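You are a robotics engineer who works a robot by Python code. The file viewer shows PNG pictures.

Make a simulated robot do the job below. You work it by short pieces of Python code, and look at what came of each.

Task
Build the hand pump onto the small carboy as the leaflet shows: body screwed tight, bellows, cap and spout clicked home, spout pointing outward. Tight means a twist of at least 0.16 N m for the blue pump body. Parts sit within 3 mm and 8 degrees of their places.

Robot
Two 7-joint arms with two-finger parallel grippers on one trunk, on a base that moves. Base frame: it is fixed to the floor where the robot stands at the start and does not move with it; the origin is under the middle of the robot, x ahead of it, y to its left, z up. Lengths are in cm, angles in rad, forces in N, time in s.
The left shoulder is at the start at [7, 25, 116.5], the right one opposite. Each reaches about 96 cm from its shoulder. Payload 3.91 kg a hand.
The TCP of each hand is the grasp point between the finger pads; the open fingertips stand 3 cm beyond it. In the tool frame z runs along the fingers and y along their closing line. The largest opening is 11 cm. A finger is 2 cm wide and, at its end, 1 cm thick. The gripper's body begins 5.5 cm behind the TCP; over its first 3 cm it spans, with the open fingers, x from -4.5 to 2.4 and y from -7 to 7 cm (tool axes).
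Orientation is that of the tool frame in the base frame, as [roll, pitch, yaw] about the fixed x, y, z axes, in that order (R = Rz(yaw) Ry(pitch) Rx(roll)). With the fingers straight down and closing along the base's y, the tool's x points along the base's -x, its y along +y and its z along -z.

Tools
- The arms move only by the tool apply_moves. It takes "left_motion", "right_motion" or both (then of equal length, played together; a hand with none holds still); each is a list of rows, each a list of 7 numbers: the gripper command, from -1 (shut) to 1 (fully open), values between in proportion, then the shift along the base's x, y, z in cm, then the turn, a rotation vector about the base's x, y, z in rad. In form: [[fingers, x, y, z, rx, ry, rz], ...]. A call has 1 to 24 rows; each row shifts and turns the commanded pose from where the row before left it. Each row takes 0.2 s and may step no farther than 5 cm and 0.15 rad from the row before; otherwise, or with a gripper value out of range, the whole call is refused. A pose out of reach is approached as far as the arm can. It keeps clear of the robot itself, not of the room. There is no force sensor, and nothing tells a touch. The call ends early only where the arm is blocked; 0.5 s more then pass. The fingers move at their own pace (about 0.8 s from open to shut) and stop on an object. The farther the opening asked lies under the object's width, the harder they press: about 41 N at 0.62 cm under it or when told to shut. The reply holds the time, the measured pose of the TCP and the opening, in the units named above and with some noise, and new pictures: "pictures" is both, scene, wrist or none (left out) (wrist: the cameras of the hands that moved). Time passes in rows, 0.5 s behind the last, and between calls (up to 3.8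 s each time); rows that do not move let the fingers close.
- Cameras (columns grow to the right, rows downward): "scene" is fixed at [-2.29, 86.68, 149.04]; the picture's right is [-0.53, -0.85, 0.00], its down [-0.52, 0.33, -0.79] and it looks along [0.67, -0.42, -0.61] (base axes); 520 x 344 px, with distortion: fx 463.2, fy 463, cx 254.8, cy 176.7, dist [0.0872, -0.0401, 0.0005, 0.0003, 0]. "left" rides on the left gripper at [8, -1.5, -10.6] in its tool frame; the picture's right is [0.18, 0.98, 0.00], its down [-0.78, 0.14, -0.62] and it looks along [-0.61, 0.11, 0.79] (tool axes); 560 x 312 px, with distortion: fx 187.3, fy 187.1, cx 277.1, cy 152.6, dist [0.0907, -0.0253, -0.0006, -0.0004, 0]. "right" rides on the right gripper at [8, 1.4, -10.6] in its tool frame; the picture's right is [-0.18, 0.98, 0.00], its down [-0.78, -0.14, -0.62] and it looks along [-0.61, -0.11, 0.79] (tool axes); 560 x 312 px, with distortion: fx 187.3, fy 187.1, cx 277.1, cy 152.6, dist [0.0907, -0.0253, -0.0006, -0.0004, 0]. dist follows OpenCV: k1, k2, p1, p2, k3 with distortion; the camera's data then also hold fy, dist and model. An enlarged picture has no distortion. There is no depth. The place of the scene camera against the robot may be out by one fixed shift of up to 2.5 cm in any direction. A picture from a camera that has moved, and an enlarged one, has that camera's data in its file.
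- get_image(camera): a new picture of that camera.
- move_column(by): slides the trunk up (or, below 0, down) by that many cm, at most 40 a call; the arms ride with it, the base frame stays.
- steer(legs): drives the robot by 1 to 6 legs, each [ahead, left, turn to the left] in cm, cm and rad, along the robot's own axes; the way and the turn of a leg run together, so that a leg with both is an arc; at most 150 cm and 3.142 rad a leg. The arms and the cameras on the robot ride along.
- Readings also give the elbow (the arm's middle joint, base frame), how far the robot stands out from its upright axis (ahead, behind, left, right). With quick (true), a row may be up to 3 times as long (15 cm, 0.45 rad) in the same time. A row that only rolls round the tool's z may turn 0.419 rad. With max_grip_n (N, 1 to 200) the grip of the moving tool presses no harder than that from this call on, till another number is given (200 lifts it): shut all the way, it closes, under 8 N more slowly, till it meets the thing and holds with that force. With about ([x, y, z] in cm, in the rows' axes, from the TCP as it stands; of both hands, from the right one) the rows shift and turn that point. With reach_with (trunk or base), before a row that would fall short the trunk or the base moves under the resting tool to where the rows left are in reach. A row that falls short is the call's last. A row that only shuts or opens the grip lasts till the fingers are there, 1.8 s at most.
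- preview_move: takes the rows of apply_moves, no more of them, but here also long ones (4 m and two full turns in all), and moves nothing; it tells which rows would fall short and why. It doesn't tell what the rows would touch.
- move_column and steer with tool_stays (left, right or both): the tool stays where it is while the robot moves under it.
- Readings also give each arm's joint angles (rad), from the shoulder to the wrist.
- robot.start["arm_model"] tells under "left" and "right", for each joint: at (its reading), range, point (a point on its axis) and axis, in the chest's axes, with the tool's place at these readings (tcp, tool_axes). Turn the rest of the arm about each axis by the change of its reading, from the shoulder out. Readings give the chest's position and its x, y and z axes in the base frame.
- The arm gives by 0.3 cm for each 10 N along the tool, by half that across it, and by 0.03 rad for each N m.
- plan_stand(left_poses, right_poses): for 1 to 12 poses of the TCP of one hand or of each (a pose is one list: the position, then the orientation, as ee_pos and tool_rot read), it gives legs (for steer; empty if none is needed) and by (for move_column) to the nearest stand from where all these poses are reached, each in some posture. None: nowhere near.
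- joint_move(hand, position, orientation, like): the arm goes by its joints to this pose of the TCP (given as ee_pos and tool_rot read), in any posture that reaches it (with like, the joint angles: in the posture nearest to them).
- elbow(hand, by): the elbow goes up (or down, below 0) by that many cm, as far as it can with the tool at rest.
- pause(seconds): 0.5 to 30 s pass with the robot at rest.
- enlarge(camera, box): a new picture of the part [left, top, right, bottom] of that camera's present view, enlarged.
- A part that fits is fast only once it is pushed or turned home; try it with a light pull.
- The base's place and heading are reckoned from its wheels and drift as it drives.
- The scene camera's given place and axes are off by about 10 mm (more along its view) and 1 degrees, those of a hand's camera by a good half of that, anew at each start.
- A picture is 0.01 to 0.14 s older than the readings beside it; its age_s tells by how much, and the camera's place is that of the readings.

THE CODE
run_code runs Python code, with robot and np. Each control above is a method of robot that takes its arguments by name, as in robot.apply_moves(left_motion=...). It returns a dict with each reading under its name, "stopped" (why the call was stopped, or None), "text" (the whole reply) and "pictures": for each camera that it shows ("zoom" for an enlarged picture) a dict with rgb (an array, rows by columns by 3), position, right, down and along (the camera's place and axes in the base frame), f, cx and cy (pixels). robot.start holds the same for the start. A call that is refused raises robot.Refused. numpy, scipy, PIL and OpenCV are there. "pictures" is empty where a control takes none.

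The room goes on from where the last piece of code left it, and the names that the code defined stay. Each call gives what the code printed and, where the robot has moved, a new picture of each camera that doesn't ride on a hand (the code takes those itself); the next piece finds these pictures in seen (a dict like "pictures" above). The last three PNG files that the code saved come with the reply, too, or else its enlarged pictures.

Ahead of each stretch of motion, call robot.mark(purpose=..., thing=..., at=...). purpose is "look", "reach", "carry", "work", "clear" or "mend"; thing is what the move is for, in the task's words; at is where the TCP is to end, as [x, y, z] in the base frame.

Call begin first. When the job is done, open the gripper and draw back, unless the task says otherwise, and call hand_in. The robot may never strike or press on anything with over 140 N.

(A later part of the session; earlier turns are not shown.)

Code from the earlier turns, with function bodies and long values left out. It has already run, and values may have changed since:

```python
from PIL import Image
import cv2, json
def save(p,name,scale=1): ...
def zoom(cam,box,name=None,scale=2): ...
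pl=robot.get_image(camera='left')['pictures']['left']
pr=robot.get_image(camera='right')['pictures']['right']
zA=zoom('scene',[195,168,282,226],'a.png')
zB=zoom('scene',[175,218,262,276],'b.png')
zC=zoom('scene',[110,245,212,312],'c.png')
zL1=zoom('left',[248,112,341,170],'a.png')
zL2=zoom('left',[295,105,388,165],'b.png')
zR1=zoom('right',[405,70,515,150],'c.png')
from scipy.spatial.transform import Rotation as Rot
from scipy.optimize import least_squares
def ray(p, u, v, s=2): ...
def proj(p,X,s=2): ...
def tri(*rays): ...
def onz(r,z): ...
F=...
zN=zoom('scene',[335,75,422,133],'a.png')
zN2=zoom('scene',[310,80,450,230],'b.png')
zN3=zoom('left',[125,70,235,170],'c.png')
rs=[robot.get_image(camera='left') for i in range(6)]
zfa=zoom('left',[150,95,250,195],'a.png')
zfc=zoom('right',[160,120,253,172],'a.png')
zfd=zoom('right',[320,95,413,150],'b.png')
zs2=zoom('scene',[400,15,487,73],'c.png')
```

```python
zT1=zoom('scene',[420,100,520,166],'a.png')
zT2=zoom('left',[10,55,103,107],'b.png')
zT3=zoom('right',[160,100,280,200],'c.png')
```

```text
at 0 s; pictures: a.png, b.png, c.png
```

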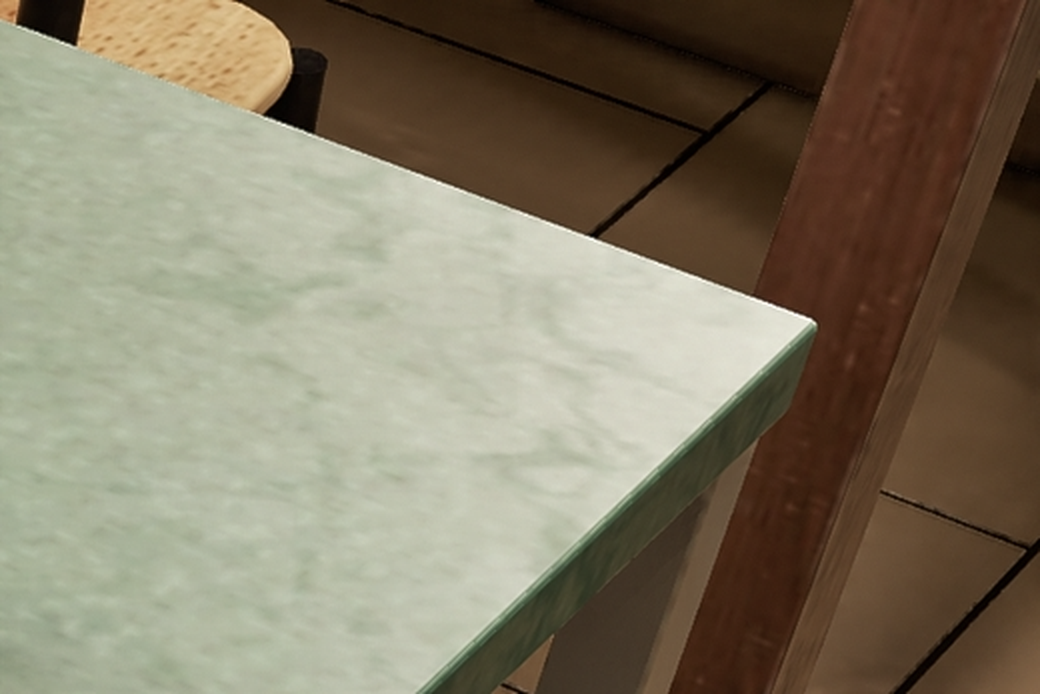

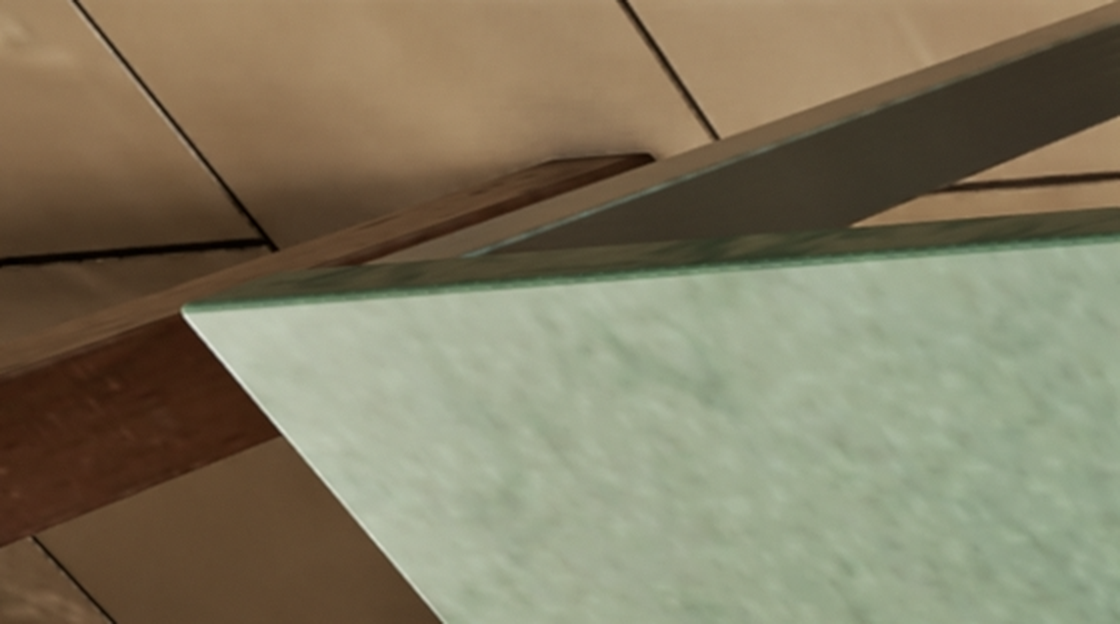

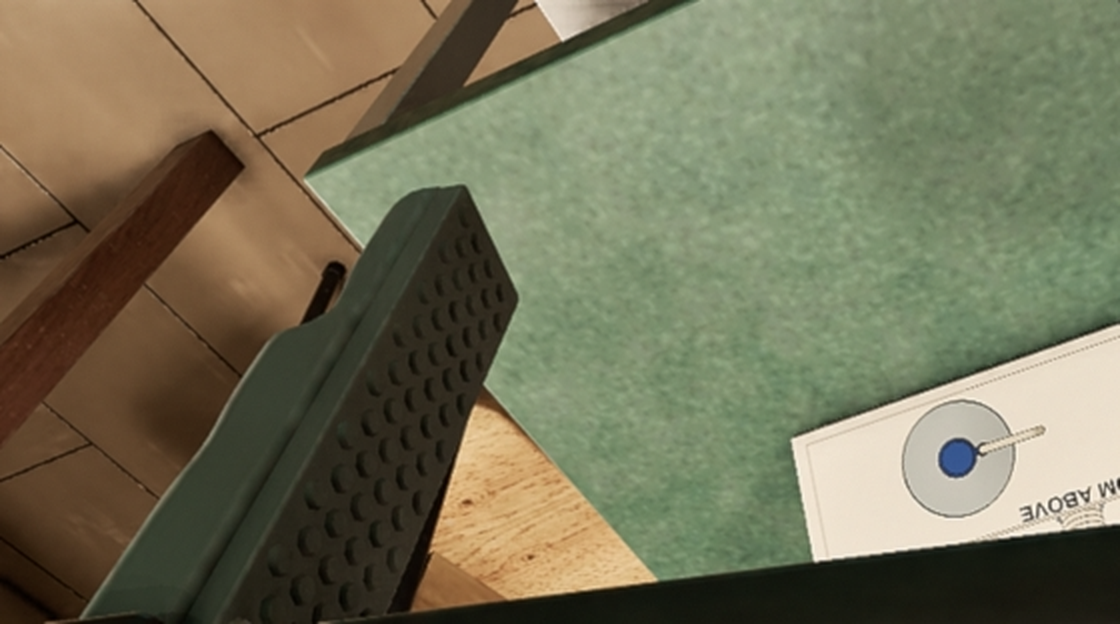

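```python
def Rc(p): 
    M=np.stack([p['right'],p['down'],p['along']],1).astype(float)
    U,_,Vt=np.linalg.svd(M); return U@Vt
def RPY(a): return Rot.from_euler('xyz',a).as_matrix()
S=robot.start
for h,p in (('left',pl),('right',pr)):
    R=RPY(S[h+'_tool_rot']); print(h,R.T@(p['position']-S[h+'_ee_pos']),'\n',R.T@Rc(p))
def mountR(sg):
    a=0.18*sg; t=np.radians(37.95)
    rt=np.array([np.sin(a),np.cos(a),0]); rad=np.array([np.cos(a),-np.sin(a),0])
    al=-rad*np.sin(t)+np.array([0,0,np.cos(t)]); dn=np.cross(al,rt)
    return np.stack([rt,dn,al],1)
MR={'left':mountR(1),'right':mountR(-1)}
MP={'left':np.array([8,-1.455,-10.6]),'right':np.array([8,1.445,-10.6])}
print(MR['left'])
def toolpose(h,p):
    R=Rc(p)@MR[h].T; return p['position']-R@MP[h],R
CAL={c:np.zeros(6) for c in ('scene','left','right')}
def corr(cam,p,cal=None):
    x=(CAL if cal is None else cal)[cam]; R=Rc(p); q=dict(p)
    q['position']=p['position']+R@x[:3]; R2=R@Rot.from_rotvec(x[3:]).as_matrix()
    q['right'],q['down'],q['along']=R2.T; return q
OBS=[] # cam,pic,u,v,name or callable(extra)->xyz,sigma px(2x)
def ob(cam,p,u,v,n,s=1.5): OBS.append((cam,{k:x for k,x in p.items() if k!='rgb'},u,v,n,s))
camof={id(zA):'scene',id(zB):'scene',id(zC):'scene',id(zL1):'left',id(zL2):'left',id(zR1):'right'}
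for k,v in F.items():
    for p,u,w in v: ob(camof[id(p)],p,u,w,k)
ob('scene',zT1,816,324,'tabR',3);ob('left',zT2,183,311,'tabR',3);ob('right',zfc,231,104,'tabR',3)
ob('left',zN3,217,490,'leafR',2);ob('right',zT3,792,439,'leafR',2)
ob('left',zN3,861,449,'leafL',2);ob('scene',zN2,129,462,'leafL',2)
ob('left',zN3,668,218,'labTL',2);ob('scene',zN2,515,430,'labTL',2)
ob('left',zN3,714,156,'labBL',2);ob('scene',zN2,494,548,'labBL',2)
ob('right',zT3,958,457,'leafcap',2);ob('scene',zN,338,467,'leafcap',3)
TL=toolpose('left',pl);TR=toolpose('right',pr);print(TL[0],TR[0])
def fing(T,sx,sy,gap): return ('fing',T,sx,sy,gap)
ob('left',zfa,654,70,fing(TL,1,-1,11),3);ob('left',zfa,659,212,fing(TL,-1,-1,11),5)
ob('left',zL2,796,259,fing(TL,1,1,11),3);ob('left',zL2,686,466,fing(TL,-1,1,11),4)
ob('right',zfc,538,115,fing(TR,1,-1,11),3);ob('right',zfc,644,334,fing(TR,-1,-1,11),3)
ob('right',zfd,318,133,fing(TR,1,1,11),3);ob('right',zfd,309,382,fing(TR,-1,1,11),5)
ob('scene',zs2,382,484,fing(TR,-1,-1,11),3);ob('scene',zs2,529,548,fing(TR,1,-1,11),3)
PTS={};FG=np.array([1.,3.,0.])
def BA(verbose=True):
    global FG
    names=sorted({o[4] for o in OBS if isinstance(o[4],str)})
    for n in names:
        if n not in PTS: PTS[n]=tri(*[ray(corr(o[0],o[1]),o[2],o[3]) for o in OBS if isinstance(o[4],str) and o[4]==n])[0]
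    cams=['scene','left','right']
    x0=np.concatenate([CAL[c] for c in cams]+[FG]+[PTS[n] for n in names])
    def res(x):
        cal={c:x[6*i:6*i+6] for i,c in enumerate(cams)}; fg=x[18:21]; P={n:x[21+3*i:24+3*i] for i,n in enumerate(names)}
        out=[]
        for cam,p,u,v,n,s in OBS:
            if isinstance(n,str): X=P[n]
            else:
                _,T,sx,sy,g=n; X=T[0]+T[1]@np.array([sx*fg[0],sy*(g/2+fg[2]),fg[1]])
            out+=list((proj(corr(cam,p,cal),X)[0]-[u,v])/s)
        out+=list(cal['scene']/[2,2,2,.02,.02,.02])
        for c in cams[1:]: out+=list(cal[c]/[.5,.5,.6,.011,.011,.011])
        out+=list((fg-[1,3,0])/[.1,.1,.08])
        return np.array(out)
    s=least_squares(res,x0,loss='soft_l1',x_scale='jac'); x=s.x
    for i,c in enumerate(cams): CAL[c]=x[6*i:6*i+6]
    FG=x[18:21]
    sd=np.sqrt(np.diag(np.linalg.inv(s.jac.T@s.jac)))
    for i,n in enumerate(names): PTS[n]=x[21+3*i:24+3*i]
    if verbose:
        for i,c in enumerate(cams): print(c,CAL[c][:3],np.degrees(CAL[c][3:]),'sd',sd[6*i:6*i+3],np.degrees(sd[6*i+3:6*i+6]))
        print('FG',FG)
        for i,n in enumerate(names): print(n,PTS[n],sd[21+3*i:24+3*i])
        r=res(x)[:2*len(OBS)].reshape(-1,2); print('rms',np.sqrt((r**2).mean()))
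        for o,e in zip(OBS,r):
            if np.abs(e).max()>1.5: print('  out',o[0],o[4] if isinstance(o[4],str) else o[4][2:],o[2],o[3],e*o[5])
BA()
```

```text
left [  7.912  -1.432 -10.492] 
 [[ 0.178 -0.775 -0.607]
 [ 0.984  0.14   0.111]
 [-0.001 -0.617  0.787]]
right [  8.021   1.378 -10.624] 
 [[-0.178 -0.775 -0.606]
 [ 0.984 -0.142 -0.108]
 [-0.002 -0.615  0.788]]
[[ 0.179 -0.776 -0.605]
 [ 0.984  0.141  0.11 ]
 [ 0.    -0.615  0.789]]
[ 33.568  44.748 127.028] [ 42.16    4.462 118.658]
scene [ 13.41    4.614 -43.211] [-0.823 -5.437 -0.976] sd [2.094 1.506 0.719] [0.597 0.871 0.503]
left [0.763 0.86  1.045] [ 3.776 -6.148 -0.468] sd [0.166 0.184 0.399] [0.6   0.569 0.237]
right [ 4.483 -0.343  1.648] [ -0.003 -14.753  -2.698] sd [0.244 0.161 0.431] [0.565 0.911 0.324]
FG [0.927 2.979 0.097]
beltop [87.637 41.511 57.386] [1.138 0.914 1.622]
bodytop [75.079 38.244 57.891] [0.902 0.851 1.509]
captop [74.154 50.585 48.966] [0.997 0.832 1.79 ]
labBL [56.165 10.869 60.7  ] [0.755 1.235 1.266]
labTL [55.057 13.734 74.217] [0.665 1.116 1.137]
leafL [82.482 18.723 54.042] [1.403 1.368 1.892]
leafR [ 92.049 -33.9    62.059] [2.11  1.756 1.275]
leafcap [ 88.306 -16.733  70.322] [0.919 1.372 1.088]
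sock [74.826 43.502 56.862] [0.931 0.805 1.603]
spoutend [74.632 86.418 32.836] [1.082 0.79  1.941]
spoutin [65.198 69.102 40.152] [0.984 0.701 1.795]
tabR [ 65.307 -72.111  55.985] [1.07  2.509 1.497]
valvetop [80.357 63.541 44.991] [1.497 0.668 2.379]
washer [71.232 61.304 41.516] [0.991 0.77  1.791]
rms 11.880083160277904
  out scene bodytop 791 386 [-1.234 -5.578]
  out scene beltop 455 151 [65.099 53.196]
  out left beltop 318 518 [0.59  3.812]
  out right beltop 468 505 [ 0.616 27.629]
  out right captop 700 152 [-0.578 -7.819]
  out scene valvetop 245 207 [13.37  56.672]
  out left valvetop 773 329 [0.381 7.418]
  out right valvetop 989 169 [ 0.833 15.232]
  out left washer 768 149 [-0.859 -3.277]
  out left spoutend 688 244 [ 0.716 20.935]
  out left spoutin 457 141 [ -0.973 -20.918]
  out left leafR 217 490 [-0.268 11.522]
  out right leafR 792 439 [-0.183 -7.926]
  out scene leafL 129 462 [6.704 0.615]
  out scene labTL 515 430 [-120.058    0.194]
  out scene labBL 494 548 [-92.306   0.181]
  out left (1, -1, 11) 654 70 [-0.033  6.254]
  out left (-1, 1, 11) 686 466 [16.432  0.558]
  out right (1, -1, 11) 538 115 [-2.427 10.571]
  out right (-1, -1, 11) 644 334 [11.926 -2.203]
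  out right (1, 1, 11) 318 133 [-2.223 -4.871]
  out right (-1, 1, 11) 309 382 [37.112 22.391]
  out scene (-1, -1, 11) 382 484 [86.726 27.023]
  out scene (1, -1, 11) 529 548 [ 0.456 -7.172]
at 0 s; pictures: none, as the robot has not moved
```

```python
CAL={c:np.zeros(6) for c in ('scene','left','right')};PTS={};FG=np.array([1.,3.,0.])
for cam,p,u,v,n,s in OBS:
    if not isinstance(n,str):
        _,T,sx,sy,g=n; X=T[0]+T[1]@np.array([sx,sy*g/2,3])
        print(cam,sx,sy,(u,v),proj(p,X)[0],p['f'])
for n in sorted({o[4] for o in OBS if isinstance(o[4],str)}):
    print(n,tri(*[ray(o[1],o[2],o[3]) for o in OBS if isinstance(o[4],str) and o[4]==n]))
for z in (zA,zB,zC,zN,zN2,zT1,zs2): print(z['rgb'].shape,z['f'],z['cx'],z['cy'],z['along'],z['position'])
```

```text
left 1 -1 (654, 70) [606.004  74.509] 588.7
left -1 -1 (659, 212) [611.853 212.562] 588.7
left 1 1 (796, 259) [598.327 251.758] 977.4
left -1 1 (686, 466) [507.334 448.19 ] 977.4
right 1 -1 (538, 115) [588.206 111.557] 1126.0
right -1 -1 (644, 334) [692.918 337.866] 1126.0
right 1 1 (318, 133) [342.511 134.253] 1071.2
right -1 1 (309, 382) [331.722 385.486] 1071.2
scene -1 -1 (382, 484) [1460.049  257.143] 2786.2
scene 1 -1 (529, 548) [1577.719  298.695] 2786.2
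beltop (array([71.264, 47.586, 83.109]), array([1.275, 1.919, 1.066]))
bodytop (array([63.586, 44.923, 81.554]), array([1.311, 1.835, 1.023]))
captop (array([60.543, 53.715, 79.419]), array([1.268, 1.85 , 1.124]))
labBL (array([47.35 , 27.42 , 86.622]), array([1.132, 1.132]))
labTL (array([47.228, 27.655, 93.447]), array([1.059, 1.059]))
leafL (array([65.392, 33.726, 82.206]), array([0.889, 0.889]))
leafR (array([ 85.358, -11.21 ,  72.39 ]), array([0.241, 0.241]))
leafcap (array([78.068,  0.52 , 83.069]), array([0.627, 0.627]))
sock (array([62.532, 48.723, 82.145]), array([1.28 , 1.813, 1.043]))
spoutend (array([53.312, 74.754, 80.808]), array([0.643, 0.643]))
spoutin (array([50.881, 65.709, 81.109]), array([0.679, 0.679]))
tabR (array([ 57.91 , -29.312,  77.575]), array([2.393, 2.08 , 0.918]))
valvetop (array([62.011, 61.773, 81.049]), array([1.14 , 1.82 , 1.145]))
washer (array([54.518, 61.08 , 81.006]), array([0.716, 0.716]))
(347, 520, 3) 2770.6 357.2 51.8 [ 0.667 -0.421 -0.615] [ -2.29  86.68 149.04]
(347, 520, 3) 2775.7 476.6 -246.5 [ 0.667 -0.421 -0.615] [ -2.29  86.68 149.04]
(347, 520, 3) 2385.3 738.5 -346.5 [ 0.667 -0.421 -0.615] [ -2.29  86.68 149.04]
(347, 520, 3) 2774.5 -474.0 605.7 [ 0.667 -0.421 -0.615] [ -2.29  86.68 149.04]
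(347, 520, 3) 1074.5 -27.1 223.2 [ 0.667 -0.421 -0.615] [ -2.29  86.68 149.04]
(347, 520, 3) 2460.5 -861.4 402.7 [ 0.667 -0.421 -0.615] [ -2.29  86.68 149.04]
(347, 520, 3) 2786.2 -852.9 957.4 [ 0.667 -0.421 -0.615] [ -2.29  86.68 149.04]
at 0 s; pictures: none, as the robot has not moved
```

```python
OBS=OBS[:-2]
ob('scene',zs2,382,484,fing(TL,-1,-1,11),3);ob('scene',zs2,529,548,fing(TL,1,-1,11),3)
BA()
```

```text
scene [-0.098 -0.251  1.354] [-0.23  -1.123 -0.214] sd [0.269 0.356 0.463] [0.344 0.239 0.21 ]
left [-0.776 -0.228  1.088] [-0.254 -0.873 -0.02 ] sd [0.069 0.111 0.208] [0.346 0.22  0.126]
right [0.217 0.043 0.114] [ 0.123  0.156 -0.025] sd [0.102 0.133 0.217] [0.429 0.328 0.119]
FG [0.971 2.98  0.051]
beltop [72.552 47.839 82.142] [0.45  0.21  0.533]
bodytop [64.727 45.12  80.704] [0.397 0.2   0.504]
captop [61.609 53.891 78.592] [0.411 0.216 0.55 ]
labBL [50.905 25.188 82.296] [0.35  0.278 0.51 ]
labTL [50.821 25.386 89.398] [0.309 0.255 0.432]
leafL [71.436 31.232 76.083] [0.551 0.302 0.667]
leafR [81.929 -9.58  76.388] [0.66  0.443 0.739]
leafcap [81.571  0.651 80.253] [0.542 0.332 0.621]
sock [63.627 48.922 81.317] [0.396 0.2   0.509]
spoutend [56.727 75.165 76.676] [0.415 0.331 0.613]
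spoutin [54.162 65.676 77.081] [0.384 0.26  0.576]
tabR [ 59.802 -30.467  75.807] [0.52  0.706 0.857]
valvetop [63.09  62.002 80.206] [0.438 0.242 0.579]
washer [58.171 60.848 76.719] [0.405 0.241 0.577]
rms 0.25411428200430514
at 0 s; pictures: none, as the robot has not moved
```

```python
def R_(cam,p,u,v): return ray(corr(cam,p),u,v)
def P_(cam,p,X): return proj(corr(cam,p),X)
def T_(*a): return tri(*[R_(*x) for x in a])
print('stub end',T_(('left',zL1,449,493),('right',zR1,532,455),('scene',zA,213,350)))
print('flange',T_(('left',zL1,505,487),('right',zR1,596,434),('scene',zA,143,412)))
print('tube end',onz(R_('scene',zC,89,240),78.4),onz(R_('left',zL2,690,463),78.4))
print('neck',T_(('scene',zN,546,276),('left',zN3,418,500)))
def dia(cam,p,a,b,X):
    o,d1=R_(cam,p,*a);_,d2=R_(cam,p,*b);return np.arccos(d1@d2)*np.linalg.norm(X-o)
N=T_(('scene',zN,546,276),('left',zN3,418,500))[0]
print('neck od,id',dia('scene',zN,(399,270),(692,296),N),dia('scene',zN,(427,266),(665,287),N))
print('body od,id,hole',dia('scene',zA,(632,386),(950,386),PTS['bodytop']),dia('scene',zA,(652,386),(931,386),PTS['bodytop']),dia('scene',zA,(744,448),(838,448),PTS['bodytop']))
print('sock',dia('scene',zA,(592,468),(697,468),PTS['sock']),dia('scene',zA,(614,468),(675,468),PTS['sock']))
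print('bel',dia('scene',zA,(344,151),(566,151),PTS['beltop']),dia('scene',zA,(368,151),(542,151),PTS['beltop']),dia('scene',zA,(329,200),(586,200),PTS['beltop']))
print('cap',dia('scene',zB,(546,200),(862,200),PTS['captop']))
print('valve',dia('scene',zB,(209,207),(283,207),PTS['valvetop']),dia('scene',zB,(183,310),(334,310),PTS['valvetop']))
print('washer',dia('scene',zB,(317,503),(583,503),PTS['washer']),dia('scene',zB,(399,503),(501,503),PTS['washer']))
print('spout',dia('scene',zC,(355,526),(421,526),PTS['spoutend']))
def circ(c,r,n=60,ax=(0,0,1)):
    ax=np.array(ax,float);ax/=np.linalg.norm(ax);e1=np.cross(ax,[0.3,1,0.1] if abs(ax[1])<.9 else [1,0,0]);e1/=np.linalg.norm(e1);e2=np.cross(ax,e1)
    t=np.linspace(0,2*np.pi,n,endpoint=False);return np.array(c)+r*(np.outer(np.cos(t),e1)+np.outer(np.sin(t),e2))
def overlay(cam,p,sets,name,cols=((255,0,0),(0,255,0),(255,0,255),(255,255,0),(0,255,255))):
    im=np.array(Image.fromarray(p['rgb']).resize((p['rgb'].shape[1]*2,p['rgb'].shape[0]*2),Image.LANCZOS))
    for i,X in enumerate(sets):
        for u,v in P_(cam,p,X):
            if abs(u)<5000 and abs(v)<5000: cv2.circle(im,(int(round(u*8)),int(round(v*8))),10,cols[i%len(cols)],-1,cv2.LINE_AA,3)
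    Image.fromarray(im).save(name)
overlay('scene',zN2,[circ(N,2.2),circ([N[0],N[1],76],8.6),circ([N[0],N[1],95],8.6)],'a.png')
print('leaf top',[onz(R_('scene',dict(S['pictures']['scene']),2*251,2*63),z) for z in (95,100,105)])
```

```text
stub end (array([73.546, 52.776, 78.534]), array([0.042, 0.068, 0.075]))
flange (array([72.82 , 54.743, 78.559]), array([0.066, 0.056, 0.084]))
tube end [64.654 77.854 78.4  ] [64.753 78.215 78.4  ]
neck (array([ 58.802,  19.287, 100.982]), array([0.443, 0.443]))
neck od,id 4.979745050468276 4.0441845183915826
body od,id,hole 5.9011059895680695 5.1776984324668005 1.7436893093460366
sock 1.8986630115396266 1.103054550427552
bel 4.247927245304203 3.3296263130211154 4.91707319663508
cap 5.5954910047603414
valve 1.2597772790698822 2.565796091802236
washer 4.51213729287476 1.7304808229155355
spout 1.1864802055398715
leaf top [array([100.229,  26.343,  95.   ]), array([ 90.732,  31.939, 100.   ]), array([ 81.235,  37.534, 105.   ])]
at 0 s; pictures: a.png
```

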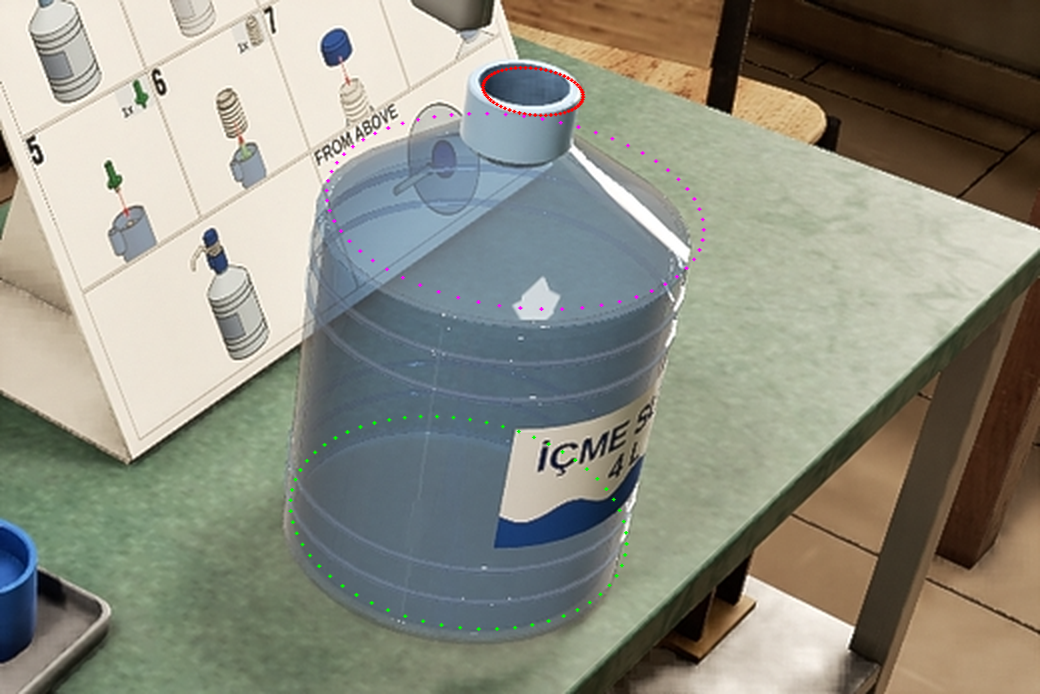

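```python
from scipy.spatial.transform import Slerp
def Rdown(az):  # fingers down, tool x (camera side) at azimuth az (deg)
    a=np.radians(az);x=np.array([np.cos(a),np.sin(a),0]);z=np.array([0,0,-1.]);return np.stack([x,np.cross(z,x),z],1)
def Rside(az):  # fingers level toward azimuth az, camera on top
    a=np.radians(az);z=np.array([np.cos(a),np.sin(a),0]);x=np.array([0,0,1.]);return np.stack([x,np.cross(z,x),z],1)
CMD={'left':[TL[0].copy(),TL[1].copy(),1.0],'right':[TR[0].copy(),TR[1].copy(),1.0]}
def G(gap): return float(np.clip(gap/5.5-1,-1,1))
def path(h,wps,step=4.0,rstep=0.13,start=None,ease=True,rnd=0.0):
    # wps: list of (pos,R,grip); returns rows along an eased, corner-rounded path
    p0,R0,g0=start or CMD[h]
    Ps=[np.array(p0,float)];Rs=[R0];Gs=[g0]
    for p,R,g in wps: Ps.append(Ps[-1] if p is None else np.array(p,float));Rs.append(Rs[-1] if R is None else R);Gs.append(Gs[-1] if g is None else g)
    c=[0]
    for i in range(1,len(Ps)): c.append(c[-1]+max(np.linalg.norm(Ps[i]-Ps[i-1])/step,Rot.from_matrix(Rs[i]@Rs[i-1].T).magnitude()/rstep,1e-3))
    c=np.array(c);L=c[-1];Ps=np.array(Ps);sl=Slerp(c,Rot.from_matrix(Rs))
    n=max(1,int(np.ceil(L+(1.4 if ease and L>1.2 else 0))))
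    w=np.ones(n)
    if ease and n>=4: w[0]=w[-1]=.45;w[1]=w[-2]=.85
    s=np.minimum(np.cumsum(w)/w.sum()*L,L)
    def pos(t): return np.array([np.interp(t,c,Ps[:,k]) for k in range(3)])
    rows=[];pp=Ps[0];RR=R0
    for t in s:
        k=min(rnd,t,L-t); p=np.mean([pos(t+d) for d in np.linspace(-k,k,9)],0)
        R=sl(t).as_matrix();g=float(np.interp(t,c,Gs))
        rows.append([g]+list(p-pp)+list(Rot.from_matrix(R@RR.T).as_rotvec()));pp=p;RR=R
    return [[float(x) for x in r] for r in rows]
LOG=[]
def report(r,h):
    global last
    last=r
    p=np.array(r[h+'_ee_pos']);R=RPY(r[h+'_tool_rot'])
    print('t',r['t'],'stop',r['stopped'],h,'pos',p,'err',p-CMD[h][0],'roterr',Rot.from_matrix(R@CMD[h][1].T).as_rotvec(),'gap',r[h+'_finger_gap'],'q',r[h+'_joint angles'],'elb',r[h+'_elbow'])
    if h in r['pictures']:
        T=toolpose(h,r['pictures'][h]);print('   campose err',T[0]-CMD[h][0],Rot.from_matrix(T[1]@CMD[h][1].T).as_rotvec());LOG.append((h,p,R,T,CMD[h][0].copy(),CMD[h][1].copy()))
def run(h,rows,**kw):
    k=int(np.ceil(len(rows)/24));m=int(np.ceil(len(rows)/k))
    for i in range(0,len(rows),m):
        ch=rows[i:i+m]
        r=robot.apply_moves(**{h+'_motion':ch},pictures='wrist',**kw)
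        for x in ch:
            CMD[h][0]=CMD[h][0]+np.array(x[1:4]);CMD[h][1]=Rot.from_rotvec(x[4:7]).as_matrix()@CMD[h][1];CMD[h][2]=x[0]
        if r['stopped']: print(r['text']);break
    report(r,h);return r
def go(h,wps,kw={},**k): return run(h,path(h,wps,**k),**kw)
def prev(h,wps):
    rows=[];p,R,g=CMD[h]
    for p2,R2,g2 in wps:
        p2=np.array(p2,float);rows.append([0.]+[float(x) for x in list(p2-p)+list(Rot.from_matrix(R2@R.T).as_rotvec())]);p,R=p2,R2
    r=robot.preview_move(**{h+'_motion':rows});print(r['text']);return r
az=np.degrees(np.arctan2(-0.943,0.331))
r=prev('left',[([73.2,53.6,92],Rdown(az),0),([73.2,53.6,80.6],Rdown(az),0),([73.2,53.6,95],Rdown(az),0),([62,42,125],Rside(az),0),([57.4,22,129],Rside(az),0),([57.4,22,103],Rside(az),0)])
print(r.keys())
```

```text
left hand would fall short: row 1, 2, 3, 4, 5, 6 (row 1: joint 1, 2 at its end (1 is at the shoulder); short by 1.9 cm and 0.07 rad; another posture of the arm reaches the last pose; with reach_with the robot looks for a place from which the rows are in reach)
dict_keys(['stopped', 'text', 'left hand would fall short', 'pictures'])
at 0 s; pictures: scene
```

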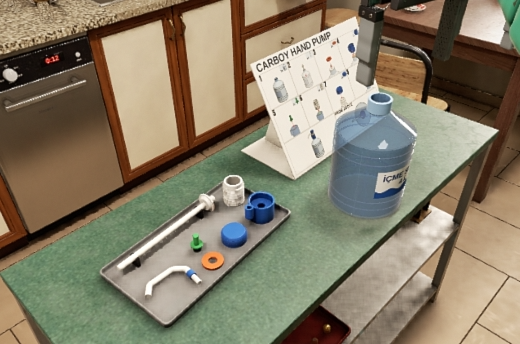

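```python
AM=robot.start['arm_model']
CH=[np.array(S['chest position'],float),np.array(S['chest axes'],float).T]
def FK(h,q,full=False,ch=None):
    ch=ch or CH
    m=AM[h];R=np.eye(3);t=np.zeros(3);pts=[];axs=[]
    for i in range(7):
        a=np.array(m['axis'][i],float);a/=np.linalg.norm(a);p=np.array(m['point'][i],float)
        pts.append(ch[0]+ch[1]@(R@p+t));axs.append(ch[1]@R@a)
        Ri=Rot.from_rotvec(a*(q[i]-m['at'][i])).as_matrix();t=R@(p-Ri@p)+t;R=R@Ri
    P=ch[0]+ch[1]@(R@np.array(m['tcp'])+t);Rt=ch[1]@R@np.array(m['tool_axes']).T
    return (P,Rt,np.array(pts),np.array(axs)) if full else (P,Rt)
print(FK('left',S['left_joint angles']))
def IK(h,P,R,q0,ch=None,w=0.02,qref=None):
    rg=np.array(AM[h]['range']);qref=np.array(q0 if qref is None else qref,float)
    def f(q):
        p,r=FK(h,q,ch=ch);return np.concatenate([p-P,30*Rot.from_matrix(r@R.T).as_rotvec(),w*(q-qref)])
    s=least_squares(f,np.clip(q0,rg[:,0]+.04,rg[:,1]-.04),bounds=(rg[:,0]+.03,rg[:,1]-.03));return s.x,np.linalg.norm(s.fun[:6])
qn=np.array([1.2,0.5,-1.0,1.0,0,0,0])
for nm,P,R in [('pre',[71,54,100],Rdown(az)),('stub',[73.2,53.6,80.6],Rdown(az)),('up',[57.4,22,129],Rside(az)),('in',[57.4,22,103],Rside(az)),('spout',[59,71,79],Rdown(90)),('neck',[58,20.3,105],Rdown(180)),('neckhi',[58,20.3,118],Rdown(180))]:
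    sols=[]
    for k in range(14):
        rg=np.array(AM['left']['range']);q0=np.random.uniform(rg[:,0],rg[:,1]);q0[:2]=[1.2,.6]+np.random.randn(2)*.3
        q,e=IK('left',np.array(P,float),R,q0,qref=np.array([1.1,.6,q0[2],1.2,0,0,0]))
        if e<.05 and not any(np.abs(q-s).max()<.5 for s in sols): sols.append(q)
    print(nm)
    for q in sols: print('   ',q,FK('left',q,True)[2][3])
```

```text
(array([ 33.236,  44.468, 127.247]), array([[-1.   ,  0.001,  0.003],
       [ 0.001,  1.   ,  0.002],
       [-0.003,  0.002, -1.   ]]))
pre
    [ 1.687  0.88  -1.729  0.957  1.67  -1.558  1.978] [ 33.947  54.594 119.284]
    [ 1.259  0.114  0.784  0.957 -0.782 -1.977  1.139] [ 45.21   30.965 105.674]
    [ 1.164  0.69  -0.48   0.957  0.782 -1.977  1.826] [ 36.683  49.752 105.67 ]
    [ 2.022  0.185  2.536  0.958  0.508  1.164 -1.894] [ 43.015  33.485 132.051]
    [ 1.559 -0.031  1.466  0.957 -1.502 -1.649  0.985] [ 47.149  25.772 116.24 ]
    [ 2.022  0.734 -2.536  0.957 -0.902  1.284 -1.275] [ 35.235  50.955 128.272]
    [ 1.259  0.113  0.785  0.958  2.358  1.977 -2.004] [ 45.214  30.938 105.674]
    [ 1.746  0.872 -1.853  0.957 -1.394  1.516 -1.169] [ 33.967  54.411 120.671]
stub
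    [ 0.976  0.346  0.217  0.677  0.007 -1.693  1.503] [39.236 38.99  97.079]
    [ 1.61   0.222  2.536  0.679  0.7    1.06  -1.872] [ 45.905  34.937 116.362]
    [ 1.34   0.722 -1.628  0.678 -1.516  1.305 -1.28 ] [ 37.58   49.953 109.209]
    [ 0.987  0.527 -0.332  0.677  0.564 -1.637  1.691] [37.27  44.557 98.814]
    [ 1.131  0.128  0.995  0.677 -0.817 -1.579  1.239] [ 43.276  31.765 100.657]
    [ 1.116  0.671 -0.943  0.678 -2.044  1.495 -1.32 ] [ 36.65   48.625 103.315]
up
    [ 1.104  1.038 -0.605  1.899 -0.853  0.76  -0.621] [ 26.848  58.892 108.36 ]
    [ 1.499  1.186 -1.142  1.899  2.685 -0.61   2.215] [ 23.798  61.406 116.101]
    [ 0.912  0.759 -0.21   1.899  1.942 -1.039  2.736] [ 31.466  52.246 100.089]
    [ 2.583 -0.216  2.523  1.899 -1.282 -1.971  0.895] [ 29.32   17.564 148.961]
    [ 2.591 -0.205  2.536  1.9    1.848  1.956 -2.251] [ 29.094  17.989 149.209]
in
    [ 0.533  1.031 -0.605  1.891 -0.617  0.66  -1.346] [19.45  58.744 98.774]
    [ 2.014  1.031 -2.536  1.89  -2.279 -0.77   0.598] [ 27.246  58.745 124.21 ]
    [ 0.758  1.141 -0.926  1.891  2.832 -0.587  1.547] [ 20.436  60.699 104.137]
    [ 0.549 -0.225  0.63   1.891  1.274 -1.977  2.22 ] [28.97  17.218 83.827]
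    [ 0.313  0.461  0.043  1.891  1.814 -1.197  2.24 ] [20.025 42.87  83.034]
spout
    [1.669 0.503 2.536 0.854 0.705 0.952 0.553] [ 41.594  45.287 118.245]
    [ 1.404  1.091 -1.913  0.853 -1.293  1.154  1.287] [ 26.822  59.632 112.464]
    [ 0.721  0.614  0.353  0.853  0.181 -1.747 -2.216] [29.838 48.602 93.44 ]
    [ 1.077  1.094 -1.275  0.853  1.501 -1.315 -1.837] [ 25.02   59.679 107.49 ]
neck
    [ 1.326  0.671 -1.037  1.778  1.45  -1.977  1.031] [ 38.784  48.521 109.591]
    [ 1.944  0.727 -1.875  1.778  1.832 -1.468  0.995] [ 36.322  50.177 127.274]
neckhi
    [ 2.341  0.613 -2.13   1.655 -0.969  1.482 -2.305] [ 32.016  46.652 139.162]
    [ 1.724  0.673 -1.245  1.655  1.739 -1.977  1.037] [ 39.088  48.452 122.063]
    [ 1.724  0.673 -1.245  1.655 -1.403  1.977 -2.105] [ 39.079  48.464 122.065]
at 0 s; pictures: none, as the robot has not moved
```

```python
Ppre=np.array([72.5,54,94.])
qs,e=IK('left',Ppre,Rdown(az),[1.55,.8,-1.65,.9,1.65,-1.5,1.95]);print(qs,e)
q0=np.array(S['left_joint angles'])
for t in np.linspace(0,1,11):
    P,R,pts,_=FK('left',q0+(qs-q0)*t,True);print(round(t,1),P,R[:,2],pts[3])
# leaflet corners
ps=S['pictures']['scene']
zl=zoom('scene',[235,10,385,185],'a.png')
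```

```text
[ 1.557  0.83  -1.659  0.863  1.628 -1.489  1.94 ] 7.872073600377262e-07
0.0 [ 33.236  44.468 127.247] [ 0.003  0.002 -1.   ] [  1.321  59.869 135.314]
0.1 [ 36.068  49.788 125.053] [ 0.069 -0.151 -0.986] [  1.572  62.169 130.335]
0.2 [ 39.238  54.353 121.345] [ 0.118 -0.273 -0.955] [  2.965  63.81  125.472]
0.3 [ 42.878  57.633 116.474] [ 0.144 -0.364 -0.92 ] [  5.429  64.76  121.013]
0.4 [ 46.969  59.356 110.971] [ 0.145 -0.424 -0.894] [  8.825  65.01  117.213]
0.5 [ 51.358  59.564 105.425] [ 0.125 -0.452 -0.883] [ 12.953  64.564 114.288]
0.6 [ 55.829  58.593 100.385] [ 0.09  -0.445 -0.891] [ 17.572  63.446 112.393]
0.7 [60.203 56.988 96.316] [ 0.048 -0.399 -0.916] [ 22.413  61.692 111.619]
0.8 [64.408 55.371 93.621] [ 0.011 -0.31  -0.951] [ 27.199  59.356 111.986]
0.9 [68.483 54.274 92.701] [-0.009 -0.176 -0.984] [ 31.663  56.495 113.446]
1.0 [72.5 54.  94. ] [ 0.  0. -1.] [ 35.563  53.178 115.889]
at 0 s; pictures: a.png
```

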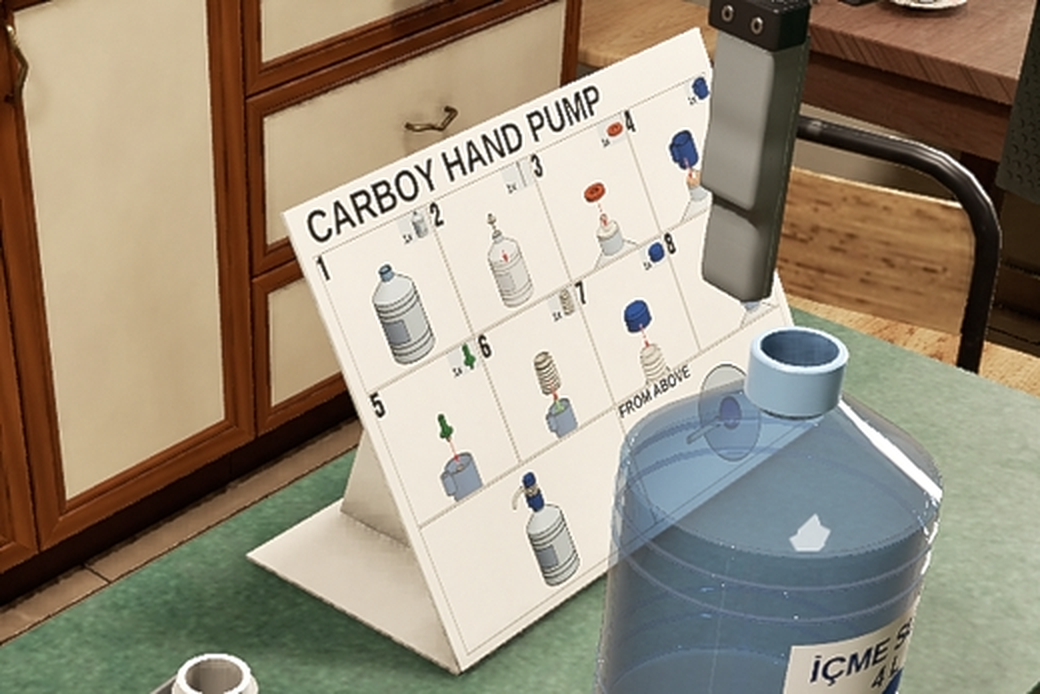

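```python
def rpy(R): return [float(x) for x in Rot.from_matrix(R).as_euler('xyz')]
robot.mark(purpose='reach',thing='suction tube',at=[73.2,53.6,80.6])
r=robot.joint_move(hand='left',position=[float(x) for x in Ppre],orientation=rpy(Rdown(az)),like=[float(x) for x in qs])
CMD['left'][0]=Ppre.copy();CMD['left'][1]=Rdown(az)
print(r['text']);report(r,'left')
p1=robot.get_image(camera='left')['pictures']['left'];save(p1,'a.png',2)
T=toolpose('left',p1);print(T[0],Rot.from_matrix(T[1]@CMD['left'][1].T).as_rotvec())
for n in PTS: print(n,P_('left',p1,PTS[n])/2)
```

```text
t: 4.1
left_ee_pos: [72.48, 54.02, 94.03]
left_tool_rot: [3.137, -0.001, -1.232]
left_finger_gap: 11.0
left_joint angles: [1.522, 0.845, -1.56, 0.89, 1.564, -1.529, 1.957]
left_elbow: [34.93, 53.69, 114.61]
right_ee_pos: [42.18, 4.5, 118.63]
right_tool_rot: [-3.139, 0.0, 3.141]
right_finger_gap: 10.99
right_joint angles: [1.681, 0.138, -1.094, 1.829, -1.321, 2.011, -1.367]
right_elbow: [46.66, -28.82, 121.71]
trunk travel left (down, up): [-60.0, 34.0]
robot x, y, heading: [-0.0, 0.16, 0.001]
stands out: [79.4, 29.0, 60.7, 35.8]
chest position: [0.49, 0.2, 116.28]
chest axes: [[1.0, -0.0001, -0.0043], [0.0, 1.0, -0.0018], [0.0043, 0.0018, 1.0]]
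t 4.1 stop None left pos [72.48 54.02 94.03] err [-0.02  0.02  0.03] roterr [-0.002  0.004  0.001] gap 11.0 q [1.522, 0.845, -1.56, 0.89, 1.564, -1.529, 1.957] elb [34.93, 53.69, 114.61]
[72.516 54.016 93.959] [-0.004  0.004 -0.   ]
beltop [[320.149  30.553]]
bodytop [[396.093  43.679]]
captop [[351.056 116.26 ]]
labBL [[-58.635 334.567]]
labTL [[-16976.764   7263.   ]]
leafL [[ 438.052 -168.539]]
leafR [[  8760.133 -20501.861]]
leafcap [[ 12975.711 -32023.439]]
sock [[376.145  84.675]]
spoutend [[297.9   197.615]]
spoutin [[335.331 176.791]]
tabR [[ 11639.357 -13505.715]]
valvetop [[310.962 157.135]]
washer [[334.855 150.873]]
at 4 s; pictures: scene, a.png
```

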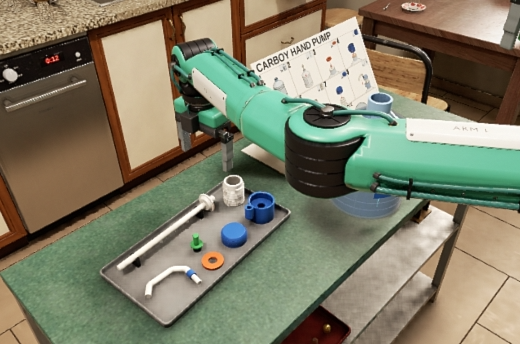

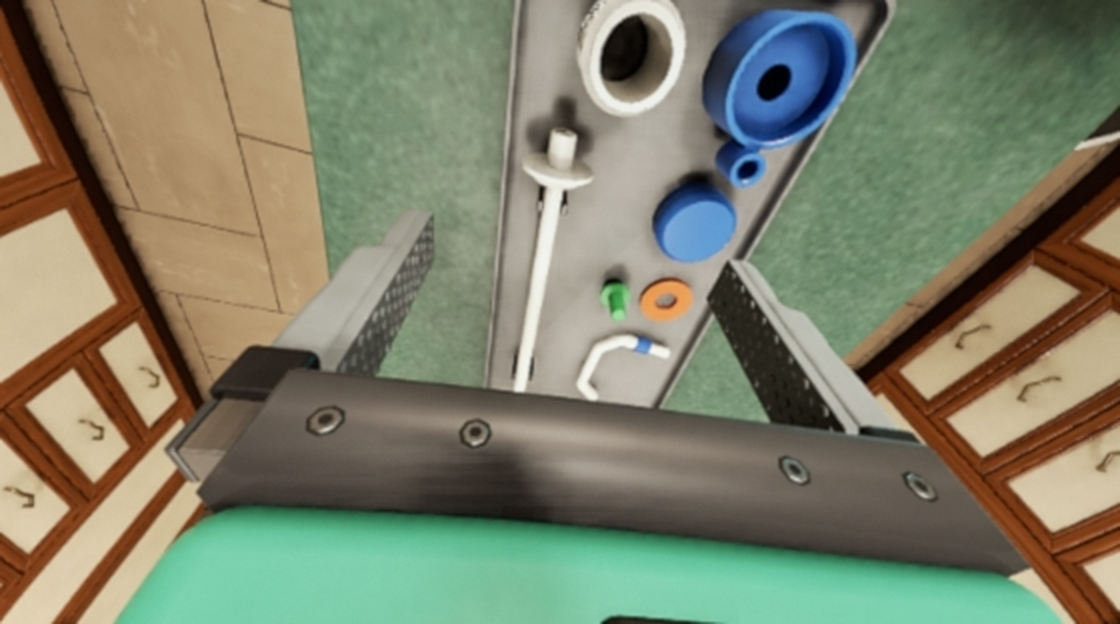

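```python
y1=zoom('left',[255,0,435,100],'a.png')
y2=zoom('left',[280,128,400,203],'b.png')
y3=zoom('scene',[165,115,252,178],'c.png')
```

```text
at 4 s; pictures: a.png, b.png, c.png
```

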